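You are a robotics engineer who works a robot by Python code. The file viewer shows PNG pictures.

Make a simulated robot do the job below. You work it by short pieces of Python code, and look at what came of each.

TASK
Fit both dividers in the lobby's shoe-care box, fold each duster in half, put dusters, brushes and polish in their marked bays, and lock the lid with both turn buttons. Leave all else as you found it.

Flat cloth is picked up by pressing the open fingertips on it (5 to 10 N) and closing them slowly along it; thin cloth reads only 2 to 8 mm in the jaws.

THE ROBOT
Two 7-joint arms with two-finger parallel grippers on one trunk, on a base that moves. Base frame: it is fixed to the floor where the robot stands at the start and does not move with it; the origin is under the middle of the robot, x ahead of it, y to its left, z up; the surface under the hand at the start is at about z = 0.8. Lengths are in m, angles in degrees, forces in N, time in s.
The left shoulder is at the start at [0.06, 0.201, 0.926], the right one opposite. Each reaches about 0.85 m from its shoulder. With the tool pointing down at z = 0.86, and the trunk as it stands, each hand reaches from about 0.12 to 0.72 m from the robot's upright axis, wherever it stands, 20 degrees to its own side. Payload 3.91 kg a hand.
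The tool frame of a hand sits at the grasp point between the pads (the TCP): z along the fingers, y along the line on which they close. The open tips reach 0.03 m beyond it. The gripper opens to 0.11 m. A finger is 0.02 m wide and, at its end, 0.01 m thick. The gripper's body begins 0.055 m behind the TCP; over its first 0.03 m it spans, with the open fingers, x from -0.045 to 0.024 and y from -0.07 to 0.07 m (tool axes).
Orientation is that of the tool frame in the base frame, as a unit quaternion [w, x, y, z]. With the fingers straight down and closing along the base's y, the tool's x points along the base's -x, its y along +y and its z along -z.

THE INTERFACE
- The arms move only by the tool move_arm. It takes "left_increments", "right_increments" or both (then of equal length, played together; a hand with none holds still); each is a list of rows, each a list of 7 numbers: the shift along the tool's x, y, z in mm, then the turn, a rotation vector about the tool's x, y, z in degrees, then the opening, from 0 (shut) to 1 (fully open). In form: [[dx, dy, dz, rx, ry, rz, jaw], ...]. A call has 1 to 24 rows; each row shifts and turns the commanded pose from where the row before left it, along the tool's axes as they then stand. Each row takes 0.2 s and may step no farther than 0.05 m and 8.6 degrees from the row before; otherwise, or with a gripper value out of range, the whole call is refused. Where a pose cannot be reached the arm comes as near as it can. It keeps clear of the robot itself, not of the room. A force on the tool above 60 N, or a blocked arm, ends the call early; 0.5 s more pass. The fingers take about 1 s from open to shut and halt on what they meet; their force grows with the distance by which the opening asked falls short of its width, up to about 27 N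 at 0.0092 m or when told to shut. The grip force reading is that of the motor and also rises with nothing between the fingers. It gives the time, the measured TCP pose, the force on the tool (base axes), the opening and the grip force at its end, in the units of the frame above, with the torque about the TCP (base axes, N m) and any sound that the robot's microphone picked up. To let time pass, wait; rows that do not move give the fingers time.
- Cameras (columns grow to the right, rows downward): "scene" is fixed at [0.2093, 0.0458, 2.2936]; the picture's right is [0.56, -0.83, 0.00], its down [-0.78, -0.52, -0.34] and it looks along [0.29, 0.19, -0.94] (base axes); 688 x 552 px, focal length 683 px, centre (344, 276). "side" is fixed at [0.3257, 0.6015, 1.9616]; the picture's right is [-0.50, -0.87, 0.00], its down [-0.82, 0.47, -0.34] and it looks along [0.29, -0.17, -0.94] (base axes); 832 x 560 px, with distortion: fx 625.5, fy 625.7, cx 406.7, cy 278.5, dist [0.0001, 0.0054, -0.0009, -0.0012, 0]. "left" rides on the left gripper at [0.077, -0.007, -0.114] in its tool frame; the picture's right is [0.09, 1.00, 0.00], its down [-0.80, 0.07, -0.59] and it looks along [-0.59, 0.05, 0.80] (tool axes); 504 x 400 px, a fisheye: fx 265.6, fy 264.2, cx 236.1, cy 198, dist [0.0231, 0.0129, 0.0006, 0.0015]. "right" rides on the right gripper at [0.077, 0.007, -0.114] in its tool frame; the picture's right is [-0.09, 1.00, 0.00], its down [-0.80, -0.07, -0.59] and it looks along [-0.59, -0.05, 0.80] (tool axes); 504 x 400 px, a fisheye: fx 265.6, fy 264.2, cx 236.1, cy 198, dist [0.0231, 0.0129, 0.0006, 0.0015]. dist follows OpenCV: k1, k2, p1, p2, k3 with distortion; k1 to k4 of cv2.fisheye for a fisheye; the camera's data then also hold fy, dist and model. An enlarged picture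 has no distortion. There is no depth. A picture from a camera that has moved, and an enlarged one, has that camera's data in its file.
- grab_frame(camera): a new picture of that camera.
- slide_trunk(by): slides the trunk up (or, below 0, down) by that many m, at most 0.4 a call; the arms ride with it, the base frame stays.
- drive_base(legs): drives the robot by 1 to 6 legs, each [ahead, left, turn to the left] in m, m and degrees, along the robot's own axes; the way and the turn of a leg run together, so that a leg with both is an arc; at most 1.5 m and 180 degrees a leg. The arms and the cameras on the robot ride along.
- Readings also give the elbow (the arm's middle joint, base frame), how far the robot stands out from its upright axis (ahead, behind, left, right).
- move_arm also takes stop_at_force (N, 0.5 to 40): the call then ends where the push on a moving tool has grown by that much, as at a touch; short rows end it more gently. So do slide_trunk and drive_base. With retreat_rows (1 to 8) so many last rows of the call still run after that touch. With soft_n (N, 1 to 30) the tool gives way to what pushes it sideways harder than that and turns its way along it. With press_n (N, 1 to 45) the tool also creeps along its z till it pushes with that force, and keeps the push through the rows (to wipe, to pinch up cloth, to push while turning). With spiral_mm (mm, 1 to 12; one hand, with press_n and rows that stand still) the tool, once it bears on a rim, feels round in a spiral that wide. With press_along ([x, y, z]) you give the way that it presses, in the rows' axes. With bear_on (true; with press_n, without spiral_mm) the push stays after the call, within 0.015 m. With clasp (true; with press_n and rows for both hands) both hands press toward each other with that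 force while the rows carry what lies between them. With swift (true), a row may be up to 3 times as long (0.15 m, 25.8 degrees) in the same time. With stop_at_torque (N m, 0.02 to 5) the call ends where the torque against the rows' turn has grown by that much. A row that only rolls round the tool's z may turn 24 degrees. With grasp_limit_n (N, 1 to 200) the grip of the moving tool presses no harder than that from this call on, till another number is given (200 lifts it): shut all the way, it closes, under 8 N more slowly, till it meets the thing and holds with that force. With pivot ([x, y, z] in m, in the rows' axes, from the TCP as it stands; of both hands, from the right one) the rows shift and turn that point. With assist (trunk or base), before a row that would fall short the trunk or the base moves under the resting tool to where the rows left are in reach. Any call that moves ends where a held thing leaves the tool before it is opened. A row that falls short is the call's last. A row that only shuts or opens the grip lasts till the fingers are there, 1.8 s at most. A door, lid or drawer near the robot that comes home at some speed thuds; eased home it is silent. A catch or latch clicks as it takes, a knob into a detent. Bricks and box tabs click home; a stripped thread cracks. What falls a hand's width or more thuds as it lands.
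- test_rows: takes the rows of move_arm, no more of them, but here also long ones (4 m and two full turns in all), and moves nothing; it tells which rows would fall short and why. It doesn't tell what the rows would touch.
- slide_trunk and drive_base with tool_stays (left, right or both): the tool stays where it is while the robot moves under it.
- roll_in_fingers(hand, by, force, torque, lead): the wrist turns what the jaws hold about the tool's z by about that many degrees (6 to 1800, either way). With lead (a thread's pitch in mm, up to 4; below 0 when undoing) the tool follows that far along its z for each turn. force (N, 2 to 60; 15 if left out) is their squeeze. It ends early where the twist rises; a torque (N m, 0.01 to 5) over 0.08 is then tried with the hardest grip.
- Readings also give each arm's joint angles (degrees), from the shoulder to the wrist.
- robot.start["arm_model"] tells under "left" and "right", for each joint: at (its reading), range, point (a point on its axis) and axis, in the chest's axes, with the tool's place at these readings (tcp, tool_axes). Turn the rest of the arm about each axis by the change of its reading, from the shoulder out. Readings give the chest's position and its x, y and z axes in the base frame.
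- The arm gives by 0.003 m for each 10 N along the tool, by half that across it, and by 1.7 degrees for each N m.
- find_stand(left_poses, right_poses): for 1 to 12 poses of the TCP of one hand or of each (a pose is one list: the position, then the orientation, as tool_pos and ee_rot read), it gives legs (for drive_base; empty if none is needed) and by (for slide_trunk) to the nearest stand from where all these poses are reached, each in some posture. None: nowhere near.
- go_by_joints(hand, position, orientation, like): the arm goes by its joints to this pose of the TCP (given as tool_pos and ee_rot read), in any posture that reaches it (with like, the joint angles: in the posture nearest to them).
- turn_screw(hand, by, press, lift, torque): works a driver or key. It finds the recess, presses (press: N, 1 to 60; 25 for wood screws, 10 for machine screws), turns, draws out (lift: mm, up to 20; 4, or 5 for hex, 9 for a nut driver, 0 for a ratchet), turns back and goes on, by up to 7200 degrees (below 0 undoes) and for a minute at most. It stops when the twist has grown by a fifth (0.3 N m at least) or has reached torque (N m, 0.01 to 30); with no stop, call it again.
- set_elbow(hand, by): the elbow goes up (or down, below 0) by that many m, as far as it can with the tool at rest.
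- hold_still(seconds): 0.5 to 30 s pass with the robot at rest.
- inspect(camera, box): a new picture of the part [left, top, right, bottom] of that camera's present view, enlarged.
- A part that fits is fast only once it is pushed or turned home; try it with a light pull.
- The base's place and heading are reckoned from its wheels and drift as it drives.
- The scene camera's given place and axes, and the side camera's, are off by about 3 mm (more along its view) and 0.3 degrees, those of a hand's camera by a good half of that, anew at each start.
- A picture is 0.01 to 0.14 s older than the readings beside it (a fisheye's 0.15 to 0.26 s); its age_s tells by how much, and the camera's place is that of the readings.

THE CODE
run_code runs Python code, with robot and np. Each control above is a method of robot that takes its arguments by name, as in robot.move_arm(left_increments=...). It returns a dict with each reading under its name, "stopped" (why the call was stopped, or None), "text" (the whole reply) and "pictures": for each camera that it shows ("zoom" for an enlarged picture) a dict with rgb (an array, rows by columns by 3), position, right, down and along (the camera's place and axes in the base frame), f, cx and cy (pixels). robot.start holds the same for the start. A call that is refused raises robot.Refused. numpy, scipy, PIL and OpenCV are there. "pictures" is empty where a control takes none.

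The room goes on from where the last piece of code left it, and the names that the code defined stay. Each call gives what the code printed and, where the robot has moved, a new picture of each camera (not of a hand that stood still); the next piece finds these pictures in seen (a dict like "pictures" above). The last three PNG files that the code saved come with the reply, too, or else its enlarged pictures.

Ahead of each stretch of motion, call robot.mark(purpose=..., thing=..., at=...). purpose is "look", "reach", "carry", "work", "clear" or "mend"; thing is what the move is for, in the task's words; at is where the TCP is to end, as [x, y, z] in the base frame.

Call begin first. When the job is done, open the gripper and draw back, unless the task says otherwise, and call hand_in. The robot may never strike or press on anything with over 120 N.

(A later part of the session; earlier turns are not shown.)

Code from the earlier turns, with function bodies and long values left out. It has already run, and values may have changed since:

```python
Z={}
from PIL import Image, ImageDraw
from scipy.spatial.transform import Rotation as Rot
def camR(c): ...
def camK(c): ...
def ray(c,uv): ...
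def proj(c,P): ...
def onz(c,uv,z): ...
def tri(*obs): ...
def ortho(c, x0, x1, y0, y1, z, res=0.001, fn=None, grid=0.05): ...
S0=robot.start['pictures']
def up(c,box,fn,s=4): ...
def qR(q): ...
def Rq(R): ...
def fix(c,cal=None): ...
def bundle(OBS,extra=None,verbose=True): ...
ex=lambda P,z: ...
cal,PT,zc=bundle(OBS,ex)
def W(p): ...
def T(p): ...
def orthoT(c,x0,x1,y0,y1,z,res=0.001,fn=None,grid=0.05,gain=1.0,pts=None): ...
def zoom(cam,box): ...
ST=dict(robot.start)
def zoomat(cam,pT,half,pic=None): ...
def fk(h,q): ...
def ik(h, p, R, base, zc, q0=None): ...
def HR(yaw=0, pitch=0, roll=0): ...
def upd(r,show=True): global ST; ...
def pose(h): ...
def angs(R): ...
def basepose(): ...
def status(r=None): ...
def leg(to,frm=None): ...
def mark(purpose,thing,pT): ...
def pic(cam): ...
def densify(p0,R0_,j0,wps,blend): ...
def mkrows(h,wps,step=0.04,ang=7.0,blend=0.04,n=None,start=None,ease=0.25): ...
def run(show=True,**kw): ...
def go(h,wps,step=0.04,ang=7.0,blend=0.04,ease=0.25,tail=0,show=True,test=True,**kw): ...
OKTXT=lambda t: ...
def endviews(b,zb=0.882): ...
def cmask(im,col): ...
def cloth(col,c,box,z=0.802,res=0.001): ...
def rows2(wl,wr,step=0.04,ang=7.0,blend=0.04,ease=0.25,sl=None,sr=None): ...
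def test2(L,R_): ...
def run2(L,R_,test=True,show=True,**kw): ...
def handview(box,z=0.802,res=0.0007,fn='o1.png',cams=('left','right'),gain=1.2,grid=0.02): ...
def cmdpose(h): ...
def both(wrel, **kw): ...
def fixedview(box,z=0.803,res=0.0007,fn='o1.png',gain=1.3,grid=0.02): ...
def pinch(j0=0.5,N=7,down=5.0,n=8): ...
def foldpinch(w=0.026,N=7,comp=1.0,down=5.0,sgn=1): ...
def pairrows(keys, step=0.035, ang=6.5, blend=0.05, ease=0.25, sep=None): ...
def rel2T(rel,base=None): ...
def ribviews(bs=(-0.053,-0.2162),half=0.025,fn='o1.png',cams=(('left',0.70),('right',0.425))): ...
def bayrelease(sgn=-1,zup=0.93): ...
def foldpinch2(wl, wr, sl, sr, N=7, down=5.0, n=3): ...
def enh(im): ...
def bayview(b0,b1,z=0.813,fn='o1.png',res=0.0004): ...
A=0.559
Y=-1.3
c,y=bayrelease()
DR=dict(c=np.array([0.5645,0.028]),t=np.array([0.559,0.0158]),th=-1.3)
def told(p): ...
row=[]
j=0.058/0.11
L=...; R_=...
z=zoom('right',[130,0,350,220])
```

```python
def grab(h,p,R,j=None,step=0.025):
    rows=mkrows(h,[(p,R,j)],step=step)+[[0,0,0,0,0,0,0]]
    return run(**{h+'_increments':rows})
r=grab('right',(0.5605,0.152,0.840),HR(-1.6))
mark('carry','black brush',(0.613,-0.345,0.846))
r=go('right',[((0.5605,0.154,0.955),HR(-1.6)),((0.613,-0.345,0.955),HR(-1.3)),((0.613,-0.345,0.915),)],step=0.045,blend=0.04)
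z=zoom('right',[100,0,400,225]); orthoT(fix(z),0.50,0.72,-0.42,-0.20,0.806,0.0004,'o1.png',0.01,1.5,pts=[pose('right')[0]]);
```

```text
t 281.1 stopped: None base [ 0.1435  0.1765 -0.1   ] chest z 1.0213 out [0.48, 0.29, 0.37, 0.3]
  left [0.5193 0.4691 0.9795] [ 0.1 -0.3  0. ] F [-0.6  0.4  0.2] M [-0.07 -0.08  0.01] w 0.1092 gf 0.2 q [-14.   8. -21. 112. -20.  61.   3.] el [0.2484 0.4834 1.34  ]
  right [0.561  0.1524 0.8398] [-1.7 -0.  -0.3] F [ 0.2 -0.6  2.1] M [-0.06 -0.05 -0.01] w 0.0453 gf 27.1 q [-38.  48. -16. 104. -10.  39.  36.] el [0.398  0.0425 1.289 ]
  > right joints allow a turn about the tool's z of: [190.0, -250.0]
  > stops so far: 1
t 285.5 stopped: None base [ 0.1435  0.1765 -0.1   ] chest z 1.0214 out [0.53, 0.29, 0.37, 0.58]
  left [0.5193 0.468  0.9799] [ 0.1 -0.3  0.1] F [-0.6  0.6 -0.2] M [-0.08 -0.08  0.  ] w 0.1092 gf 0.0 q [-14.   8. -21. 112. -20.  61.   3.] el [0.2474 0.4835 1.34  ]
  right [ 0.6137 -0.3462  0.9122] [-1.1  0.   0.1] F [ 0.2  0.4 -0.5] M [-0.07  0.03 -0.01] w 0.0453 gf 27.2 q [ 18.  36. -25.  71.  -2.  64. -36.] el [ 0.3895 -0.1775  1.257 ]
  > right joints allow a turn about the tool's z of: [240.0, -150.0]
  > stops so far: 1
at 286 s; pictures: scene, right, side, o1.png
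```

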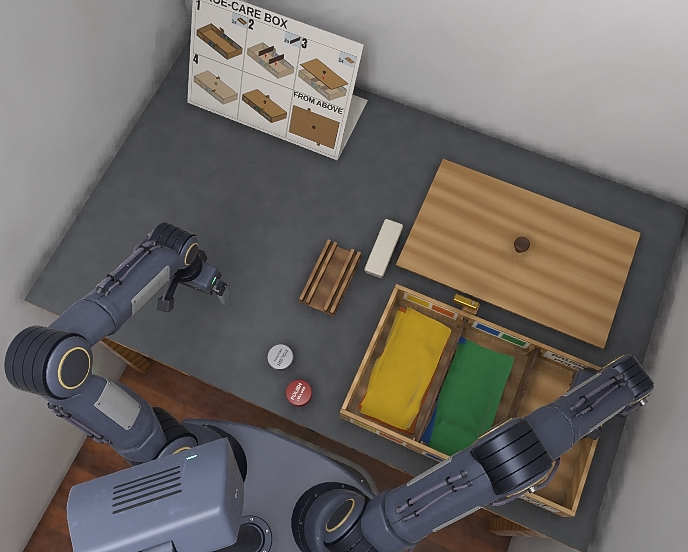

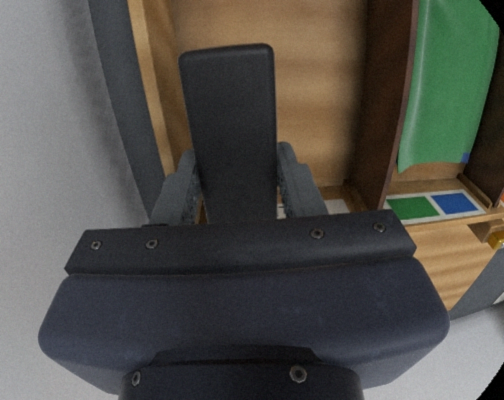

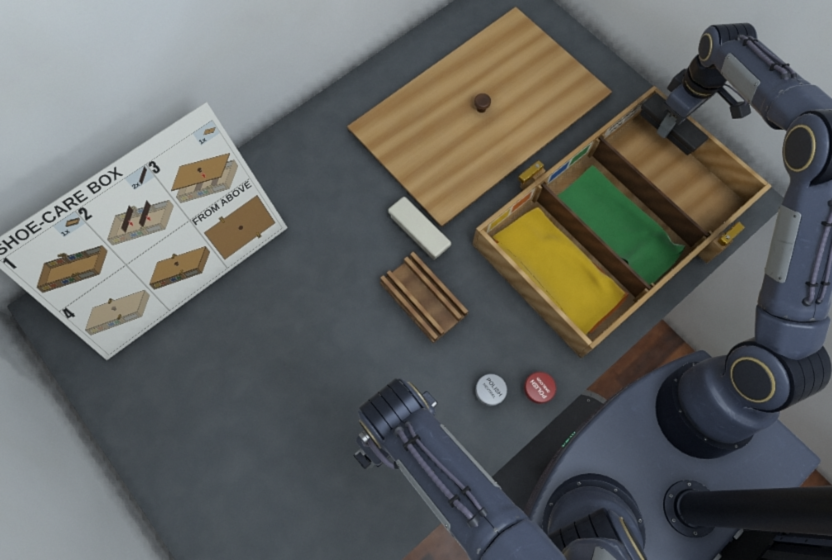

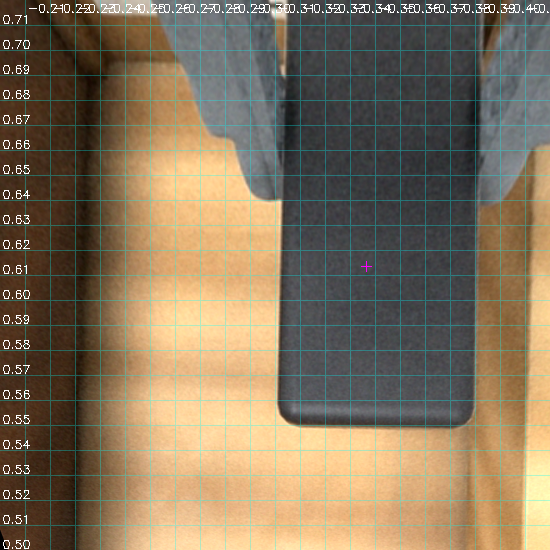

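```python
mark('carry','black brush',(0.613,-0.344,0.846))
r=go('right',[((0.613,-0.344,0.88),HR(-1.3)),((0.613,-0.344,0.8458),)],step=0.025,blend=0.01)
mark('clear','black brush',(0.613,-0.344,0.95))
r=run(right_increments=[[0,0,0,0,0,0,0.052/0.11]],show=False)
mark('reach','white brush',(0.8044,0.1615,0.843))
j=0.058/0.11
r=go('right',[((0.613,-0.344,0.955),HR(-1.3),0.052/0.11),((0.79,0.1615,0.955),HR(0.9,4),j),((0.8035,0.1615,0.89),HR(0.9,0),j)],step=0.045,blend=0.04)
z=zoom('right',[130,0,350,220]); orthoT(fix(z),0.72,0.89,0.09,0.23,0.83,0.0003,'o1.png',0.01,1.0,pts=[pose('right')[0]]);
```

```text
t 286.8 stopped: None base [ 0.1436  0.1765 -0.1   ] chest z 1.0214 out [0.53, 0.29, 0.37, 0.58]
  left [0.5193 0.468  0.9799] [ 0.1 -0.3  0.1] F [-0.7  0.5  0. ] M [-0.09 -0.1   0.01] w 0.1092 gf 0.2 q [-14.   8. -21. 112. -20.  61.   3.] el [0.2474 0.4835 1.34  ]
  right [ 0.6129 -0.3428  0.8463] [-1.1  0.   0.1] F [ 0.3  0.4 -0.6] M [-0.05  0.05 -0.01] w 0.0453 gf 27.1 q [ 21.  41. -24.  74.  -0.  55. -37.] el [ 0.4091 -0.1872  1.233 ]
  > right joints allow a turn about the tool's z of: [240.0, -160.0]
  > stops so far: 1
t 292.4 stopped: None base [ 0.1435  0.1765 -0.1   ] chest z 1.0215 out [0.71, 0.29, 0.37, 0.29]
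  left [0.5194 0.4693 0.9795] [ 0.1 -0.3  0. ] F [-0.3  0.6  0. ] M [-0.08 -0.05  0.  ] w 0.1092 gf 0.2 q [-14.   8. -21. 112. -20.  61.   3.] el [0.2474 0.4835 1.34  ]
  right [0.8046 0.1606 0.8914] [0.5 0.2 0.2] F [0.1 0.6 0.5] M [-0.08  0.04 -0.02] w 0.0582 gf 0.0 q [-22.  77. -18.  27.  -2.  82.  17.] el [0.5059 0.0656 1.137 ]
  > right joints allow a turn about the tool's z of: [160.0, -190.0]
  > stops so far: 1
at 292 s; pictures: scene, right, side, o1.png
```

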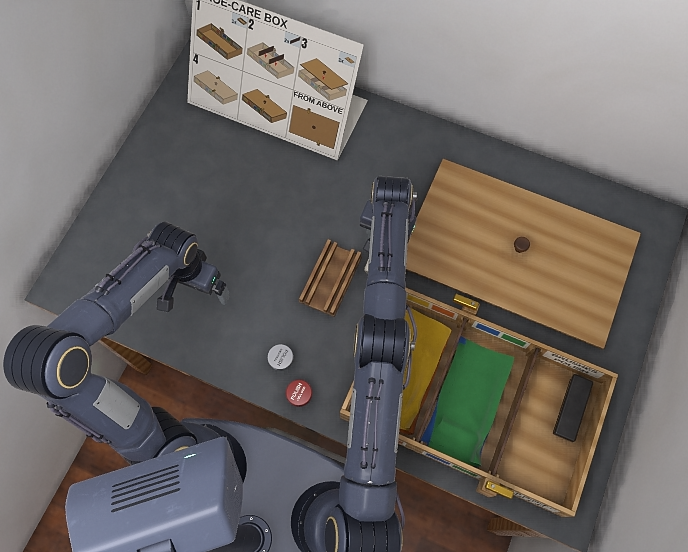

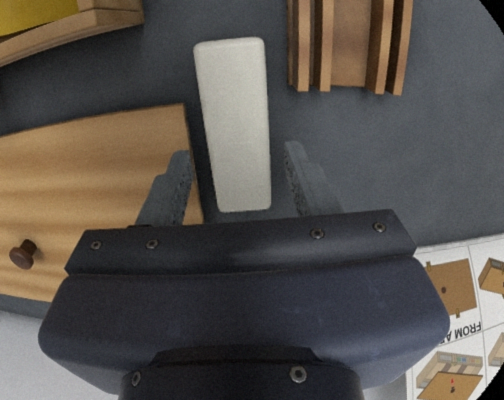

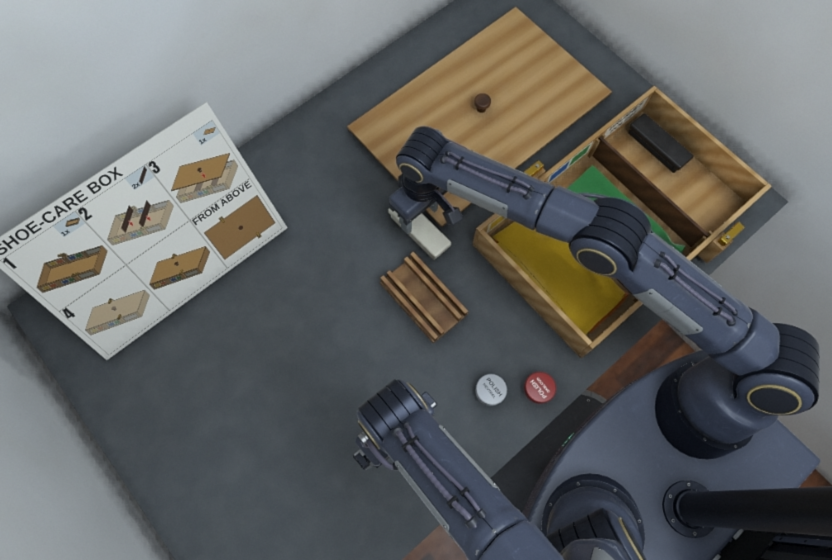

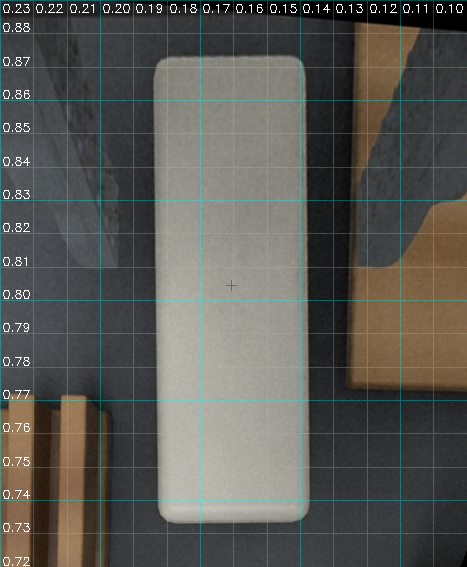

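```python
r=grab('right',(0.803,0.1607,0.843),HR(0.6),0.056/0.11)
mark('carry','white brush',(0.6135,-0.276,0.849))
r=go('right',[((0.795,0.1607,0.965),HR(0.6)),((0.6135,-0.276,0.965),HR(-1.2)),((0.6135,-0.276,0.905),)],step=0.045,blend=0.04)
r=go('right',[((0.6135,-0.276,0.885),HR(-1.2)),((0.6135,-0.276,0.8492),)],step=0.02,blend=0.01)
```

```text
t 294.2 stopped: None base [ 0.1435  0.1765 -0.1   ] chest z 1.0215 out [0.71, 0.29, 0.37, 0.29]
  left [0.5193 0.4692 0.9795] [ 0.1 -0.3  0. ] F [-0.3  0.6 -0.1] M [-0.08 -0.04  0.  ] w 0.1092 gf 0.1 q [-14.   8. -21. 112. -20.  60.   3.] el [0.2474 0.4835 1.34  ]
  right [0.8032 0.1608 0.8431] [ 0.8 -0.2 -0.2] F [-1.  -0.1  2.6] M [-0.09  0.02 -0.01] w 0.0453 gf 26.4 q [-21.  80. -17.  29.  -2.  78.  17.] el [0.5125 0.0685 1.118 ]
  > right joints allow a turn about the tool's z of: [160.0, -190.0]
  > stops so far: 1
t 299.0 stopped: None base [ 0.1435  0.1765 -0.1   ] chest z 1.0208 out [0.53, 0.29, 0.37, 0.51]
  left [0.5194 0.4682 0.9798] [ 0.1 -0.3  0.1] F [-0.5  0.4  0.3] M [-0.06 -0.07  0.  ] w 0.1092 gf 0.0 q [-14.   8. -21. 112. -20.  61.   3.] el [0.2474 0.4835 1.339 ]
  right [ 0.6138 -0.2765  0.9038] [-1.1 -0.  -0.2] F [ 0.2  0.5 -0.3] M [-0.07  0.04 -0.02] w 0.0453 gf 27.0 q [  9.  33. -27.  82.  -4.  57. -28.] el [ 0.3827 -0.1478  1.278 ]
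  > right joints allow a turn about the tool's z of: [240.0, -160.0]
  > stops so far: 1
t 300.2 stopped: None base [ 0.1436  0.1765 -0.1   ] chest z 1.0208 out [0.53, 0.29, 0.37, 0.51]
  left [0.5194 0.4682 0.9798] [ 0.1 -0.3  0.1] F [-0.5  0.5  0.3] M [-0.07 -0.07  0.  ] w 0.1092 gf 0.1 q [-14.   8. -21. 112. -20.  61.   3.] el [0.2474 0.4835 1.339 ]
  right [ 0.6128 -0.2754  0.8495] [-1.   0.   0.3] F [0.3 0.5 0.6] M [-0.13  0.12  0.  ] w 0.0453 gf 27.1 q [ 12.  38. -25.  84.  -2.  50. -29.] el [ 0.4045 -0.1568  1.257 ]
  > right joints allow a turn about the tool's z of: [240.0, -170.0]
  > stops so far: 1
at 300 s; pictures: scene, right, side
```

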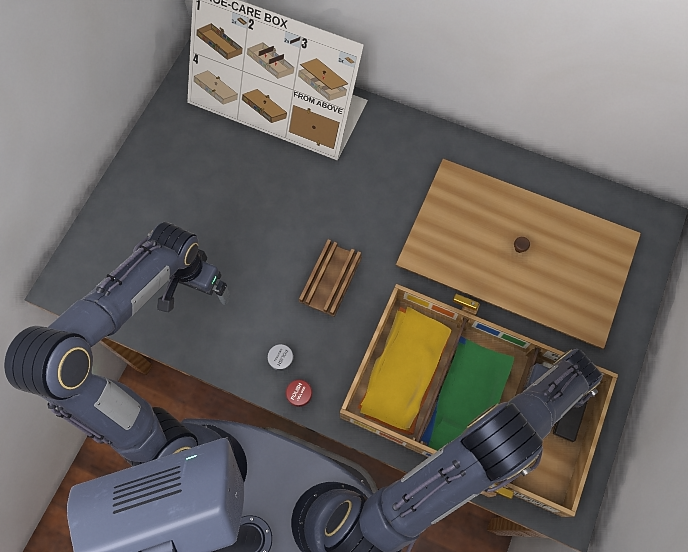

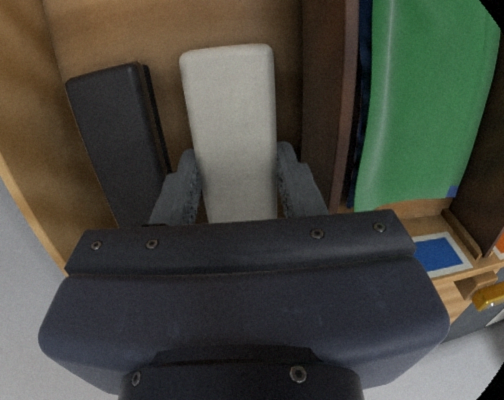

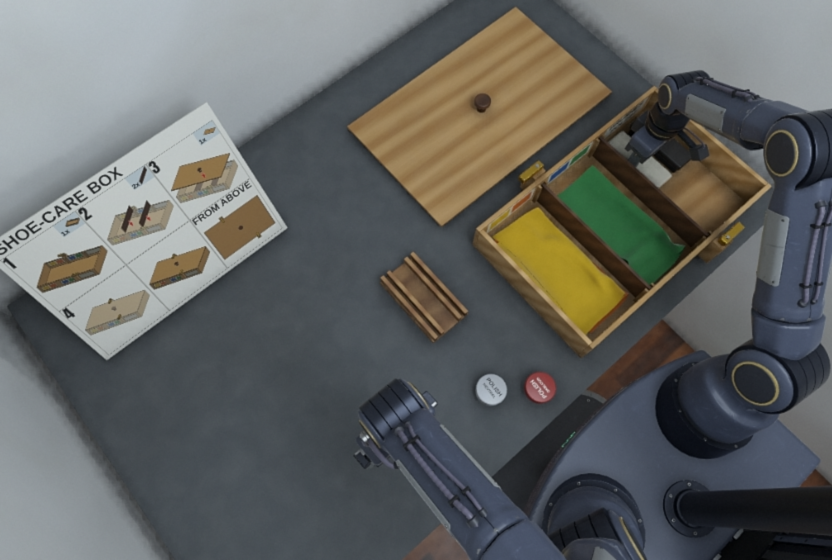

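```python
mark('clear','white brush',(0.613,-0.276,0.95))
r=run(right_increments=[[0,0,0,0,0,0,0.052/0.11]],show=False)
mark('reach','grey polish tin',(0.477,0.278,0.835))
j=0.075/0.11
r=go('right',[((0.613,-0.276,0.95),HR(-1.3),0.052/0.11),((0.477,0.278,0.95),HR(0),j),((0.477,0.278,0.88),HR(0),j)],step=0.045,blend=0.04)
z=zoom('right',[110,0,350,220]); orthoT(fix(z),0.38,0.53,0.16,0.33,0.8215,0.0003,'o1.png',0.01,1.0,pts=[pose('right')[0],told(T(PT['red']))]);
```

```text
t 306.0 stopped: None base [ 0.1435  0.1765 -0.1   ] chest z 1.0211 out [0.42, 0.29, 0.37, 0.3]
  left [0.5194 0.4695 0.9794] [ 0.1 -0.3  0. ] F [-0.4  0.5  0.2] M [-0.08 -0.06  0.  ] w 0.1092 gf 0.2 q [-14.   8. -21. 111. -20.  61.   3.] el [0.2484 0.4834 1.34  ]
  right [0.4795 0.2792 0.8794] [-0.2 -0.  -0. ] F [0.2 0.5 0.5] M [-0.07  0.04 -0.01] w 0.0753 gf 0.0 q [-56.  49. -11. 101.  -7.  46.  53.] el [0.3433 0.0992 1.302 ]
  > right joints allow a turn about the tool's z of: [170.0, -270.0]
  > stops so far: 1
at 306 s; pictures: scene, right, side, o1.png
```

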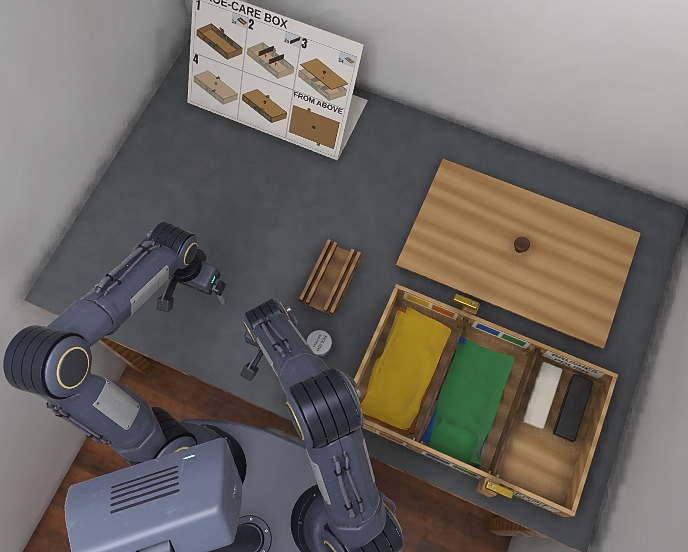

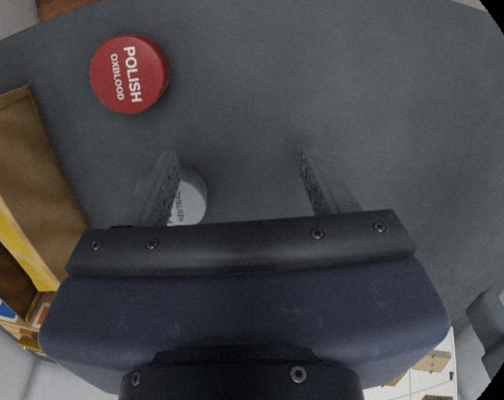

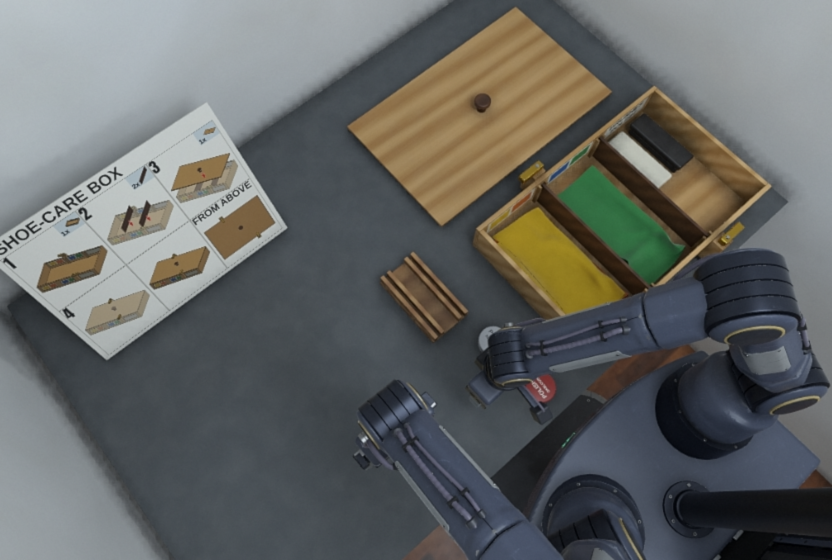

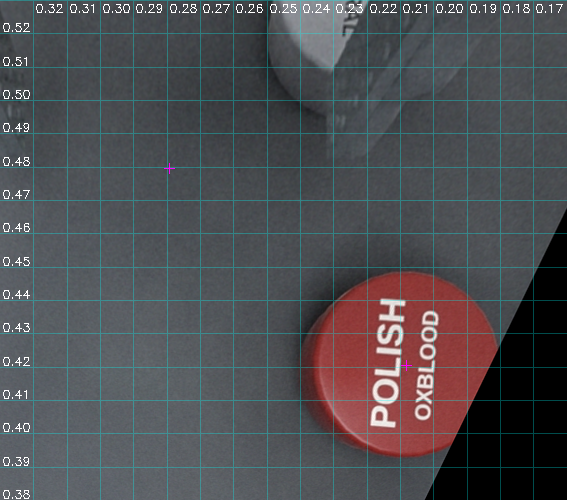

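```python
print(r['text'])
zs=zoom('scene',[285,315,355,372]); zd=zoom('side',[455,310,535,365])
def tincenter(c,pT,col,z=0.8215,half=0.05,res=0.0004):
    im=orthoT(fix(c),pT[0]-half,pT[0]+half,pT[1]-half,pT[1]+half,z,res); return im
P=T(onz(fix(S0['scene']),(319,343),0.8215)); print('true',P,'told',told(P))
orthoT(fix(zs),P[0]-0.05,P[0]+0.05,P[1]-0.05,P[1]+0.05,0.8215,0.00025,'o1.png',0.01,1.0,pts=[P])
a=pic('scene')['rgb'].astype(int); b=S0['scene']['rgb'].astype(int)
Image.fromarray(np.clip(np.abs(a-b)*3,0,255).astype(np.uint8)).save('o2.png')
```

```text
time: 306.0
left_tool_pos: [0.4271, 0.5548, 0.9794]
left_ee_rot: [-0.003, -0.091, 0.996, 0.0]
left_contact_force: [-0.5, 0.4, 0.2]
left_wrist_torque: [-0.07, -0.07, 0.0]
left_grip_width: 0.1092
left_gripper_force: 0.2
left_joint angles: [-13.8, 7.8, -20.8, 111.4, -19.9, 60.6, 3.4]
left_elbow: [0.158, 0.52, 1.34]
right_tool_pos: [0.4219, 0.3604, 0.8794]
right_ee_rot: [0.0, -0.088, 0.996, 0.0]
right_contact_force: [0.1, 0.5, 0.5]
right_wrist_torque: [-0.08, 0.03, -0.01]
right_grip_width: 0.0753
right_gripper_force: 0.0
right_joint angles: [-56.5, 49.0, -11.3, 100.9, -6.6, 45.8, 53.1]
right_elbow: [0.32, 0.159, 1.302]
right joints allow a turn about the tool's z of: [170.0, -270.0]
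trunk travel left (down, up): [-0.465, 0.125]
robot x, y, heading: [0.1096, 0.1993, 10.2]
stands out: [0.42, 0.29, 0.37, 0.3]
chest position: [0.1096, 0.2016, 1.0211]
chest axes: [[0.9846, 0.1748, -0.0014], [-0.1748, 0.9846, -0.0011], [0.0012, 0.0013, 1.0]]
stops so far: 1
true [0.5393 0.2232 0.8215] told [0.5383 0.2116 0.8215]
at 306 s; pictures: o1.png, o2.png
```

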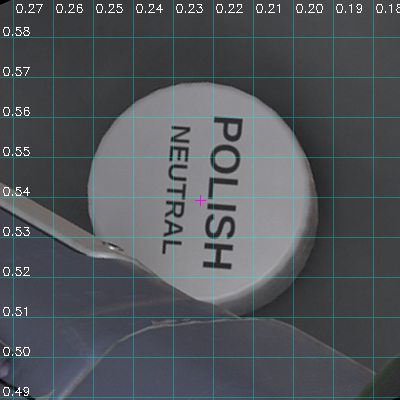

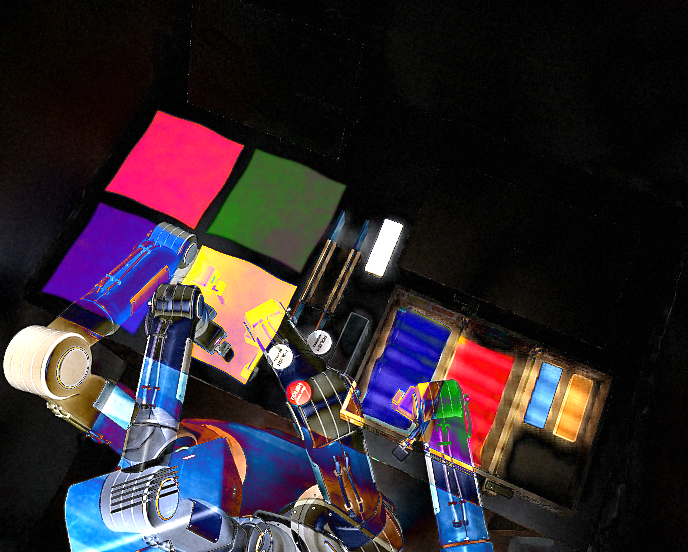

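```python
mark('reach','grey polish tin',(0.5405,0.2124,0.835))
r=go('right',[((0.535,0.217,0.88),HR(0),j),((0.5405,0.2124,0.865),HR(0),j)],step=0.035,blend=0.02)
z=zoom('right',[130,40,350,220]); orthoT(fix(z),0.49,0.59,0.16,0.265,0.8215,0.0003,'o1.png',0.01,1.0,pts=[pose('right')[0]]);
```

```text
t 307.2 stopped: None base [ 0.1435  0.1765 -0.1   ] chest z 1.0211 out [0.46, 0.29, 0.37, 0.3]
  left [0.5193 0.4694 0.9795] [ 0.1 -0.3  0. ] F [-0.6  0.3  0.2] M [-0.06 -0.07  0.01] w 0.1092 gf 0.0 q [-14.   8. -21. 112. -20.  61.   3.] el [0.2474 0.4835 1.34  ]
  right [0.5408 0.2112 0.8651] [-0.2 -0.1  0.1] F [0.1 0.1 0.3] M [-0.02  0.01 -0.01] w 0.0753 gf 0.0 q [-45.  48. -13. 101.  -9.  44.  42.] el [0.3786 0.0643 1.295 ]
  > right joints allow a turn about the tool's z of: [180.0, -250.0]
  > stops so far: 1
at 307 s; pictures: scene, right, side, o1.png
```

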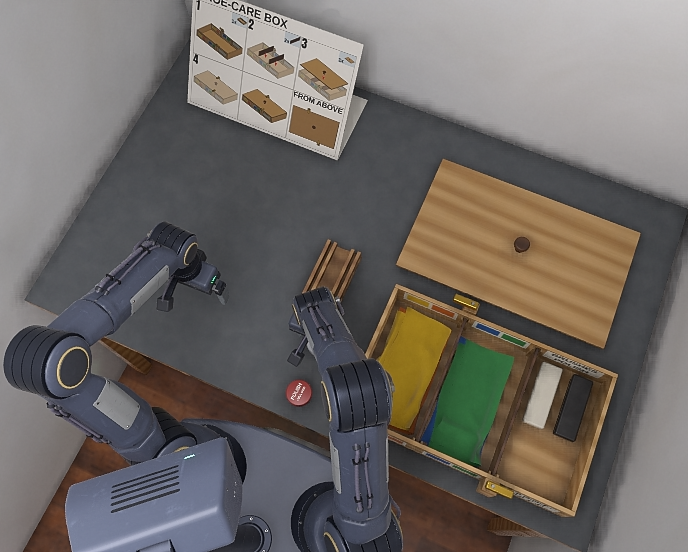

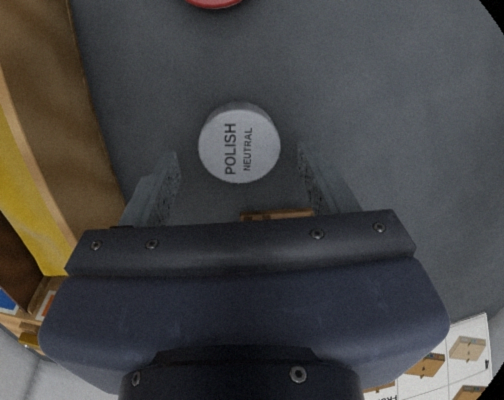

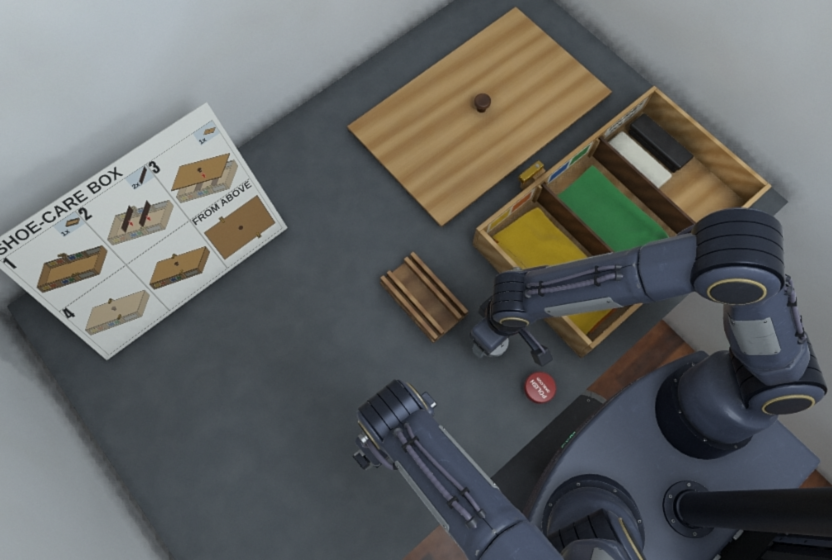

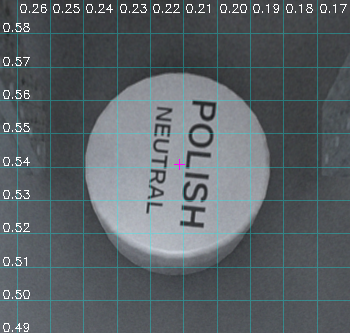

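```python
r=grab('right',(0.5405,0.2118,0.835),HR(0),0.068/0.11)
assert 0.05<ST['right_grip_width']<0.058
mark('carry','grey polish tin',(0.508,-0.308,0.841))
r=go('right',[((0.5405,0.2118,0.95),HR(0)),((0.508,-0.308,0.95),HR(-1.3)),((0.508,-0.308,0.875),)],step=0.045,blend=0.04,show=False)
r=go('right',[((0.508,-0.308,0.8412),HR(-1.3))],step=0.018)
mark('clear','grey polish tin',(0.508,-0.308,0.94))
r=run(right_increments=[[0,0,0,0,0,0,0.068/0.11]],show=False)
mark('reach','red polish tin',(0.4208,0.208,0.835))
r=go('right',[((0.508,-0.308,0.945),HR(-1.3),0.068/0.11),((0.43,0.208,0.945),HR(0),j),((0.4208,0.208,0.868),HR(0),j)],step=0.045,blend=0.04)
z=zoom('right',[130,40,350,220]); orthoT(fix(z),0.37,0.47,0.16,0.265,0.8215,0.0003,'o1.png',0.01,1.0,pts=[pose('right')[0]]);
```

```text
t 309.0 stopped: None base [ 0.1436  0.1765 -0.1   ] chest z 1.0211 out [0.46, 0.29, 0.37, 0.3]
  left [0.5194 0.4692 0.9794] [ 0.1 -0.3  0. ] F [-0.5  0.3  0.4] M [-0.05 -0.06  0.  ] w 0.1092 gf 0.1 q [-14.   8. -21. 112. -20.  61.   3.] el [0.2484 0.4834 1.34  ]
  right [0.5406 0.2122 0.8349] [ 0.3  0.1 -0.4] F [ 0.6 -1.2  2.5] M [ 0.    0.06 -0.02] w 0.0543 gf 26.5 q [-44.  52. -13. 101. -10.  40.  43.] el [0.3913 0.0784 1.281 ]
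  > right joints allow a turn about the tool's z of: [180.0, -250.0]
  > stops so far: 1
t 314.7 stopped: None base [ 0.1436  0.1765 -0.1   ] chest z 1.0212 out [0.42, 0.29, 0.37, 0.54]
  left [0.5194 0.4682 0.9799] [ 0.1 -0.3  0.1] F [-0.4  0.3  0.4] M [-0.05 -0.04  0.  ] w 0.1092 gf 0.0 q [-14.   8. -21. 112. -20.  61.   3.] el [0.2484 0.4834 1.34  ]
  right [ 0.5077 -0.3072  0.841 ] [-1.4 -0.3 -0.3] F [ 0.3  0.  -0.2] M [-0.03  0.03 -0.01] w 0.0543 gf 26.8 q [ 15.  29. -33. 100.   0.  40. -42.] el [ 0.3601 -0.1661  1.284 ]
  > right joints allow a turn about the tool's z of: [260.0, -160.0]
  > stops so far: 1
t 319.8 stopped: None base [ 0.1435  0.1765 -0.1   ] chest z 1.0212 out [0.42, 0.29, 0.37, 0.3]
  left [0.5194 0.4693 0.9794] [ 0.1 -0.3  0. ] F [-0.4  0.3  0.1] M [-0.04 -0.03  0.  ] w 0.1092 gf 0.0 q [-14.   8. -21. 111. -20.  61.   3.] el [0.2484 0.4834 1.34  ]
  right [0.4206 0.208  0.8685] [-0.4  0.1  0.2] F [0.1 0.2 0.1] M [-0.03  0.03 -0.02] w 0.0741 gf 0.1 q [-54.  39.  -8. 121. -15.  36.  61.] el [0.3277 0.0472 1.327 ]
  > right joints allow a turn about the tool's z of: [160.0, -280.0]
  > stops so far: 1
at 320 s; pictures: scene, right, side, o1.png
```

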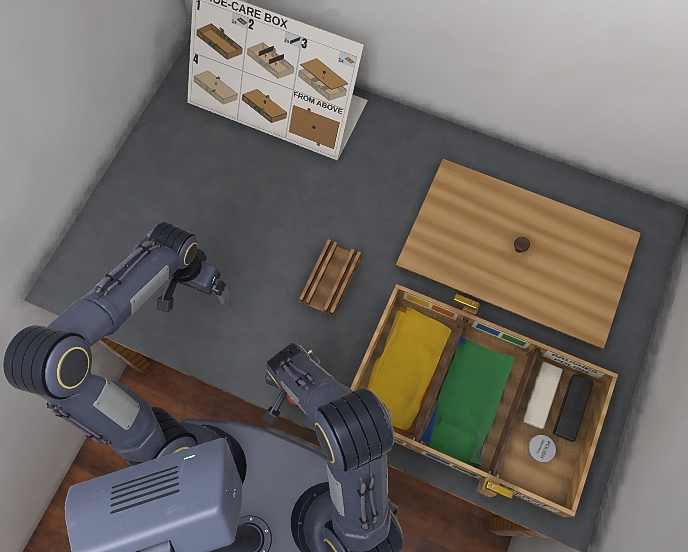

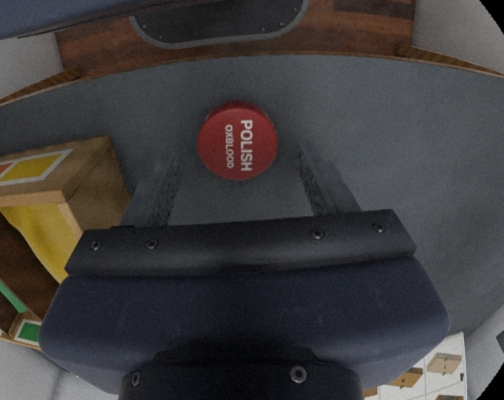

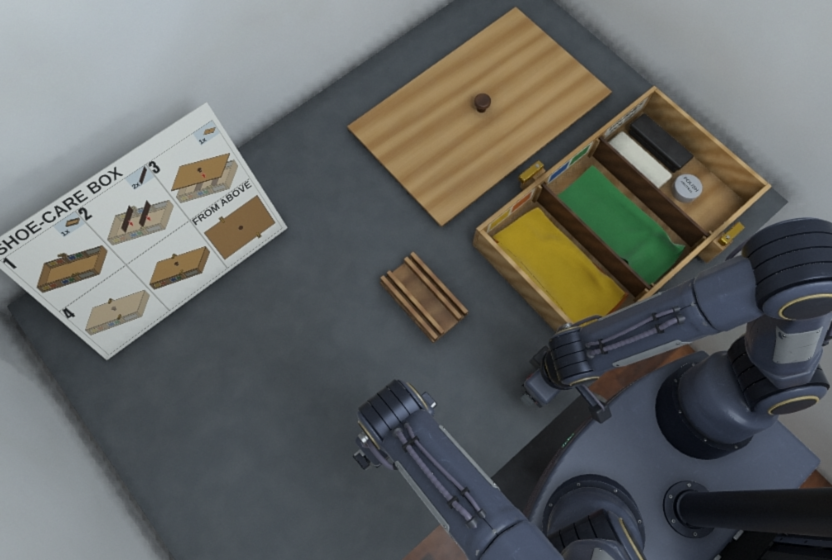

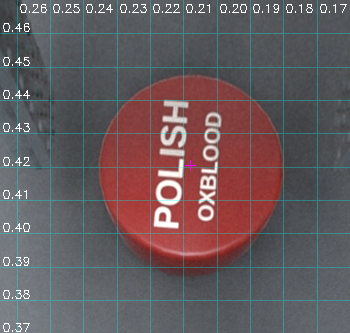

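```python
r=grab('right',(0.4205,0.2078,0.835),HR(0),0.068/0.11)
assert 0.05<ST['right_grip_width']<0.058
mark('carry','red polish tin',(0.4445,-0.307,0.841))
r=go('right',[((0.425,0.2078,0.95),HR(0)),((0.47,-0.05,0.955),HR(-0.6)),((0.4445,-0.307,0.95),HR(-1.3)),((0.4445,-0.307,0.89),)],step=0.045,blend=0.04)
r=go('right',[((0.4445,-0.307,0.87),HR(-1.3)),((0.4445,-0.307,0.8412),HR(-1.3))],step=0.018,blend=0.01)
mark('clear','red polish tin',(0.4445,-0.307,0.94))
r=run(right_increments=[[0,0,0,0,0,0,0.068/0.11]],show=False)
zoom('scene',[440,280,500,328]); zoom('side',[695,210,765,265]); zoom('side',[455,80,515,125]);
```

```text
t 321.8 stopped: None base [ 0.1435  0.1765 -0.1   ] chest z 1.0212 out [0.42, 0.29, 0.37, 0.3]
  left [0.5193 0.4695 0.9793] [ 0.1 -0.3  0. ] F [-0.1  0.2  0. ] M [-0.04 -0.   -0.01] w 0.1092 gf 0.1 q [-14.   8. -21. 111. -20.  61.   3.] el [0.2484 0.4834 1.34  ]
  right [0.421  0.2077 0.8353] [ 0.3 -0.2 -0.2] F [-0.9  1.3  2.1] M [0.04 0.01 0.01] w 0.0543 gf 27.6 q [-53.  45.  -8. 121. -16.  30.  61.] el [0.3463 0.0712 1.312 ]
  > right joints allow a turn about the tool's z of: [170.0, -280.0]
  > stops so far: 1
t 326.5 stopped: None base [ 0.1435  0.1765 -0.1   ] chest z 1.0209 out [0.42, 0.29, 0.37, 0.54]
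  left [0.5194 0.4682 0.9798] [ 0.1 -0.3  0.1] F [-0.5  0.2  0.1] M [-0.03 -0.07  0.  ] w 0.1092 gf 0.1 q [-14.   8. -21. 111. -20.  61.   3.] el [0.2484 0.4834 1.339 ]
  right [ 0.4452 -0.307   0.8887] [-1.2  0.1  0.2] F [-0.2 -0.1 -0.5] M [-0.   -0.01 -0.01] w 0.0543 gf 27.1 q [  8.  17. -44. 109.  -2.  44. -47.] el [ 0.2984 -0.1477  1.32  ]
  > right joints allow a turn about the tool's z of: [270.0, -140.0]
  > stops so far: 1
t 327.8 stopped: None base [ 0.1435  0.1765 -0.1   ] chest z 1.0209 out [0.42, 0.29, 0.37, 0.54]
  left [0.5193 0.4681 0.9799] [ 0.1 -0.3  0.1] F [-0.5  0.1  0.3] M [-0.01 -0.06  0.  ] w 0.1092 gf 0.0 q [-14.   8. -21. 111. -20.  61.   3.] el [0.2484 0.4834 1.339 ]
  right [ 0.4442 -0.3071  0.8413] [-1.2  0.2 -0.3] F [-0.1  0.6 -0.7] M [-0.08 -0.01 -0.01] w 0.0543 gf 27.0 q [ 14.  24. -40. 110.   4.  35. -51.] el [ 0.3314 -0.1619  1.301 ]
  > right joints allow a turn about the tool's z of: [270.0, -150.0]
  > stops so far: 1
at 328 s; pictures: scene, right, side, 461_zoom.png, 462_zoom.png, 463_zoom.png
```

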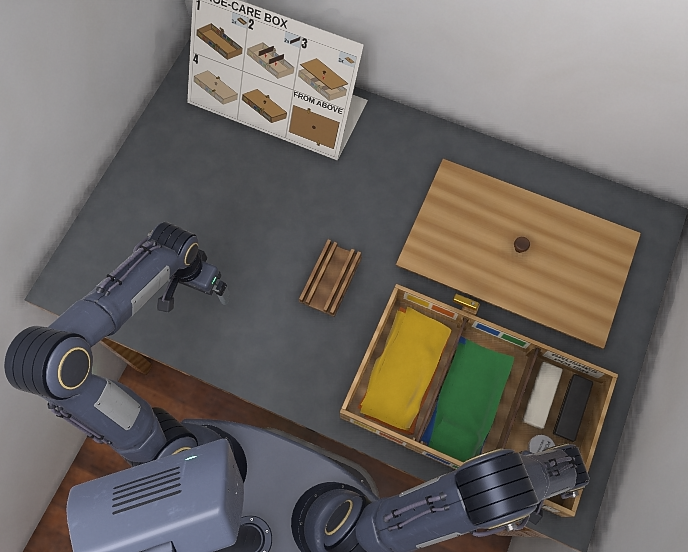

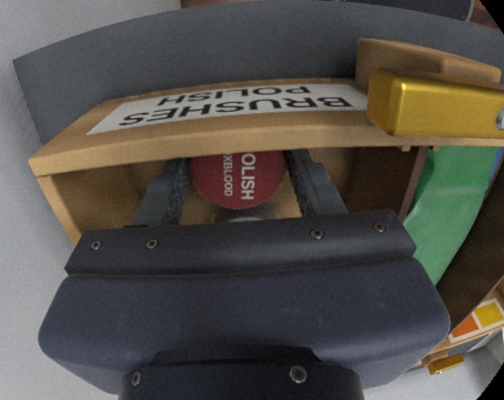

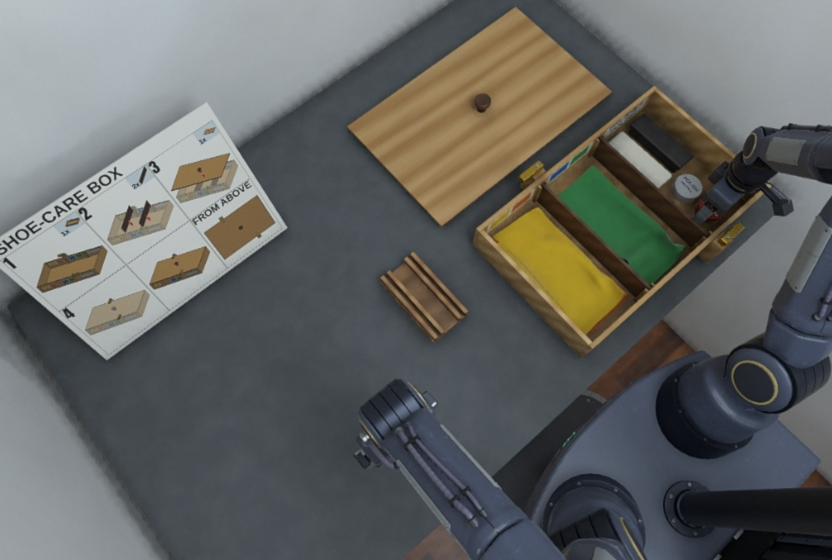

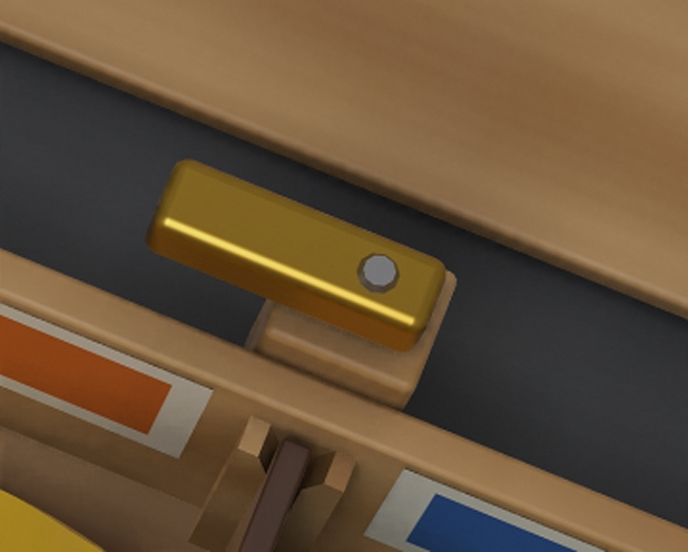

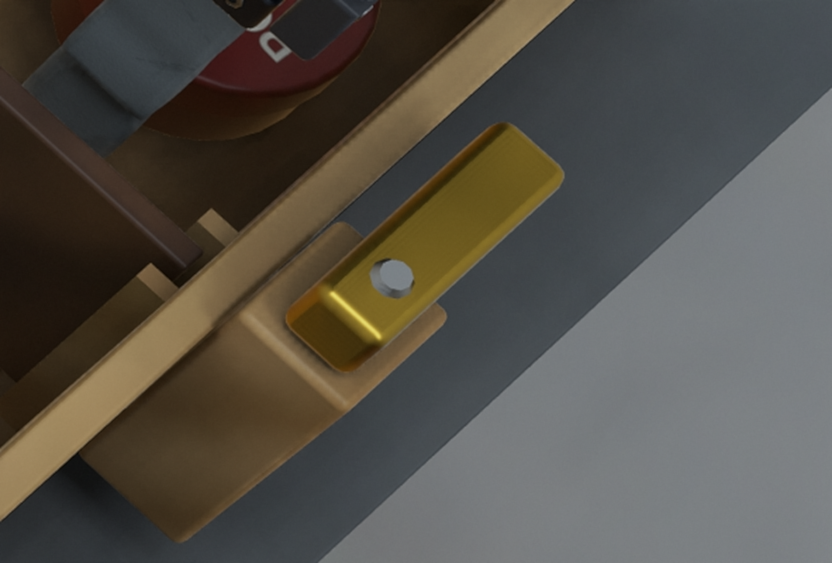

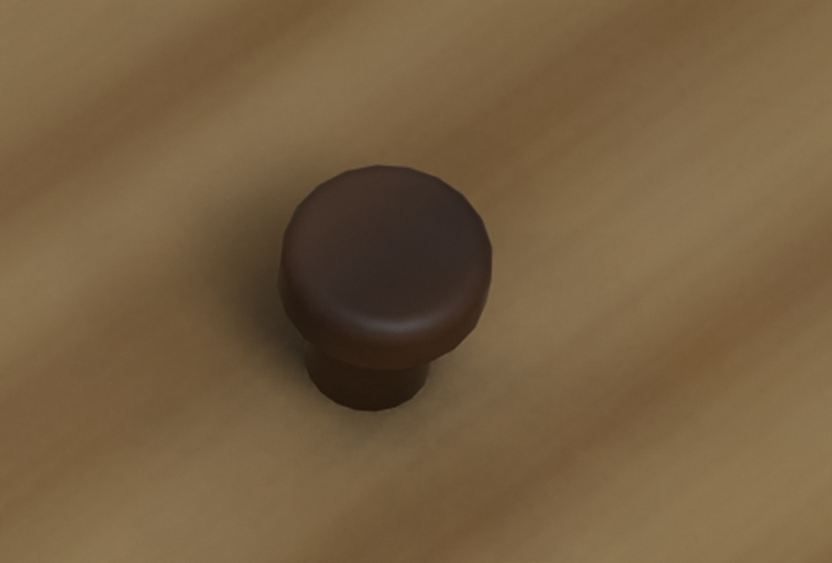

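```python
fixedview((0.39,0.75,-0.25,0.13),z=0.816,res=0.0006,gain=1.25,grid=0)
ims=[]
for (a,b,z) in[(0.7225,-0.054,0.888),(0.405,-0.217,0.888)]:
    row=[]
    for cam in('scene','side'):
        zz=zoomat(cam,[a,b,z],40); orthoT(fix(zz),a-0.03,a+0.03,b-0.05,b+0.05,z,0.0002,'o2.png',0.01,1.4); row.append(np.array(Image.open('o2.png')))
    ims.append(np.hstack(row))
Image.fromarray(np.vstack(ims)).save('o2.png')
ims=[]
for cam in('scene','side'):
    row=[]
    for (a,b) in[(0.785,0.138),(1.09,0.138),(1.09,-0.36),(0.785,-0.36)]:
        zz=zoomat(cam,[a,b,0.81],40); orthoT(fix(zz),a-0.02,a+0.02,b-0.02,b+0.02,0.809,0.00016,'o3.png',0.01,1.4); row.append(np.array(Image.open('o3.png')))
    ims.append(np.hstack(row))
Image.fromarray(np.vstack(ims)).save('o3.png')
```

```text
at 328 s; pictures: o1.png, o2.png, o3.png
```

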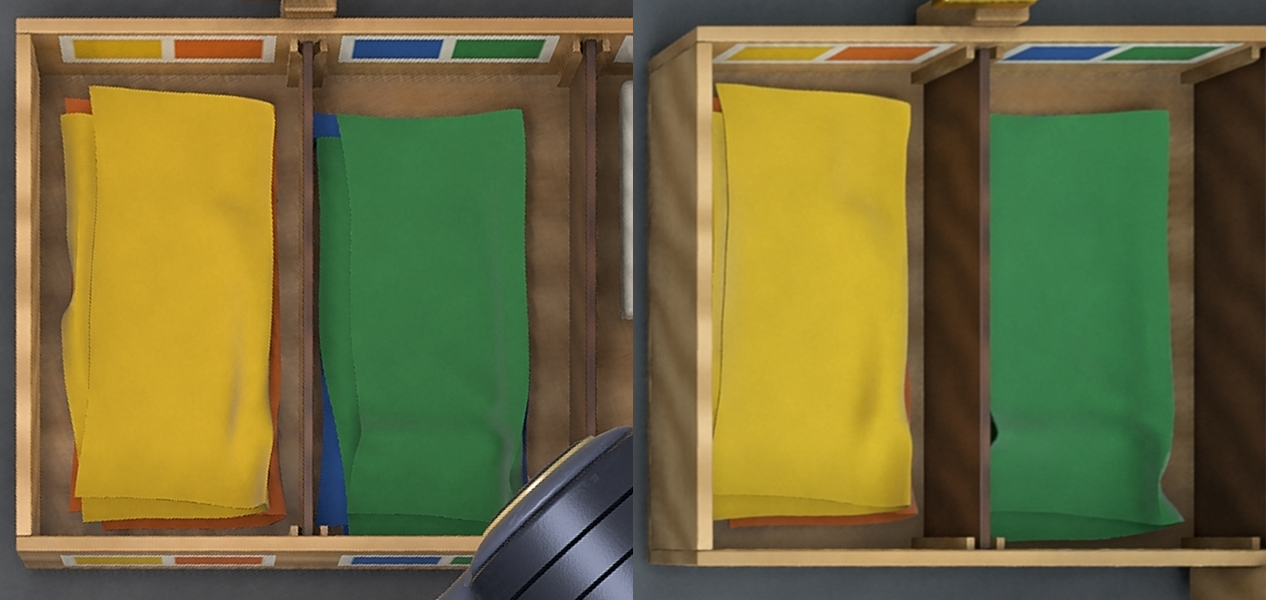

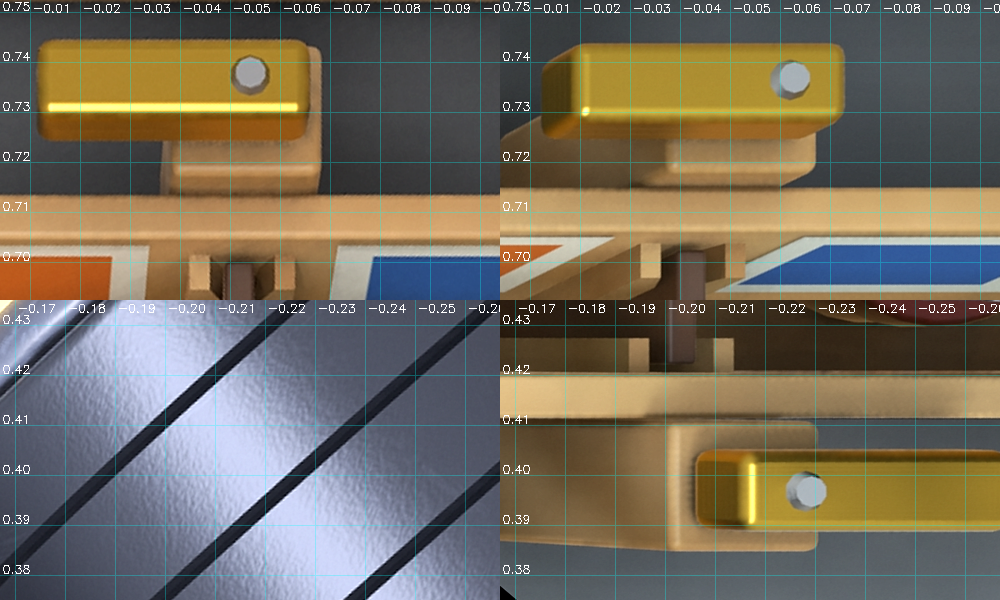

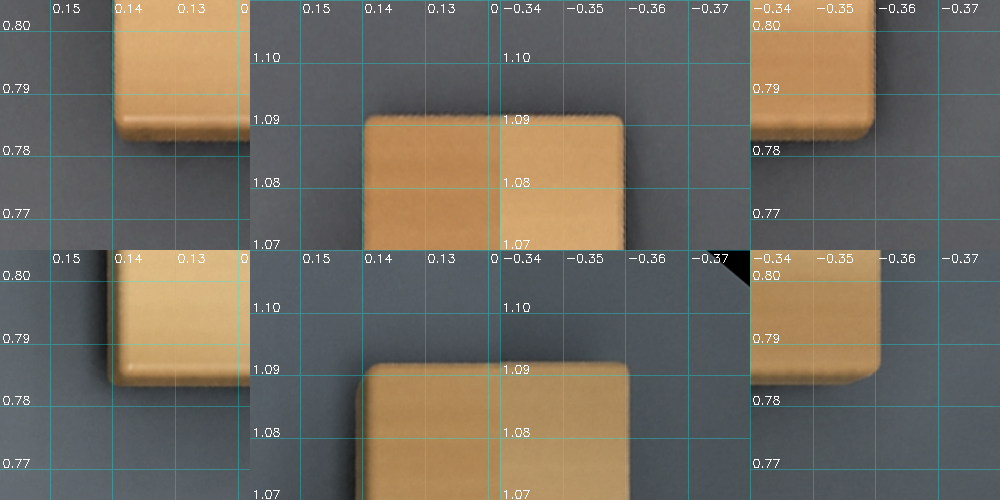

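```python
K=told((0.9385,-0.110,0.829)); RL=HR(-1.3,35); ax=RL[:,2]; PG=K-ax*0.0158; print(K,PG)
mark('reach','lid',PG)
p,R=pose('right')
r=go('right',[((p[0],p[1],0.965),HR(-1.3,0),0.068/0.11),((0.86,-0.13,0.965),RL,0.06/0.11),(PG-ax*0.045,RL,0.06/0.11)],step=0.045,blend=0.05)
z=zoom('right',[150,60,330,220]); orthoT(fix(z),0.89,0.97,-0.17,-0.09,0.839,0.0002,'o1.png',0.01,1.5,pts=[K]);
fixedview((0.39,0.75,-0.41,0.13),z=0.816,res=0.0009,gain=1.25,grid=0,fn='o2.png')
```

```text
[ 0.9298 -0.1306  0.829 ] [ 0.9207 -0.1306  0.8419]
t 332.5 stopped: None base [ 0.1435  0.1765 -0.1   ] chest z 1.0216 out [0.78, 0.29, 0.37, 0.36]
  left [0.5194 0.4686 0.9797] [ 0.1 -0.3  0. ] F [-0.5  0.2  0.3] M [-0.03 -0.06  0.  ] w 0.1092 gf 0.1 q [-14.   8. -21. 112. -20.  60.   3.] el [0.2474 0.4835 1.34  ]
  right [ 0.8949 -0.1297  0.8788] [-1.3 34.8  0.2] F [-0.1  0.1 -0.6] M [-0.03 -0.04 -0.03] w 0.0594 gf 0.1 q [ -1.  61. -24.  52.  14.  32. -18.] el [ 0.4974 -0.0762  1.178 ]
  > right joints allow a turn about the tool's z of: [210.0, -180.0]
  > stops so far: 1
at 332 s; pictures: scene, right, side, o1.png, o2.png
```

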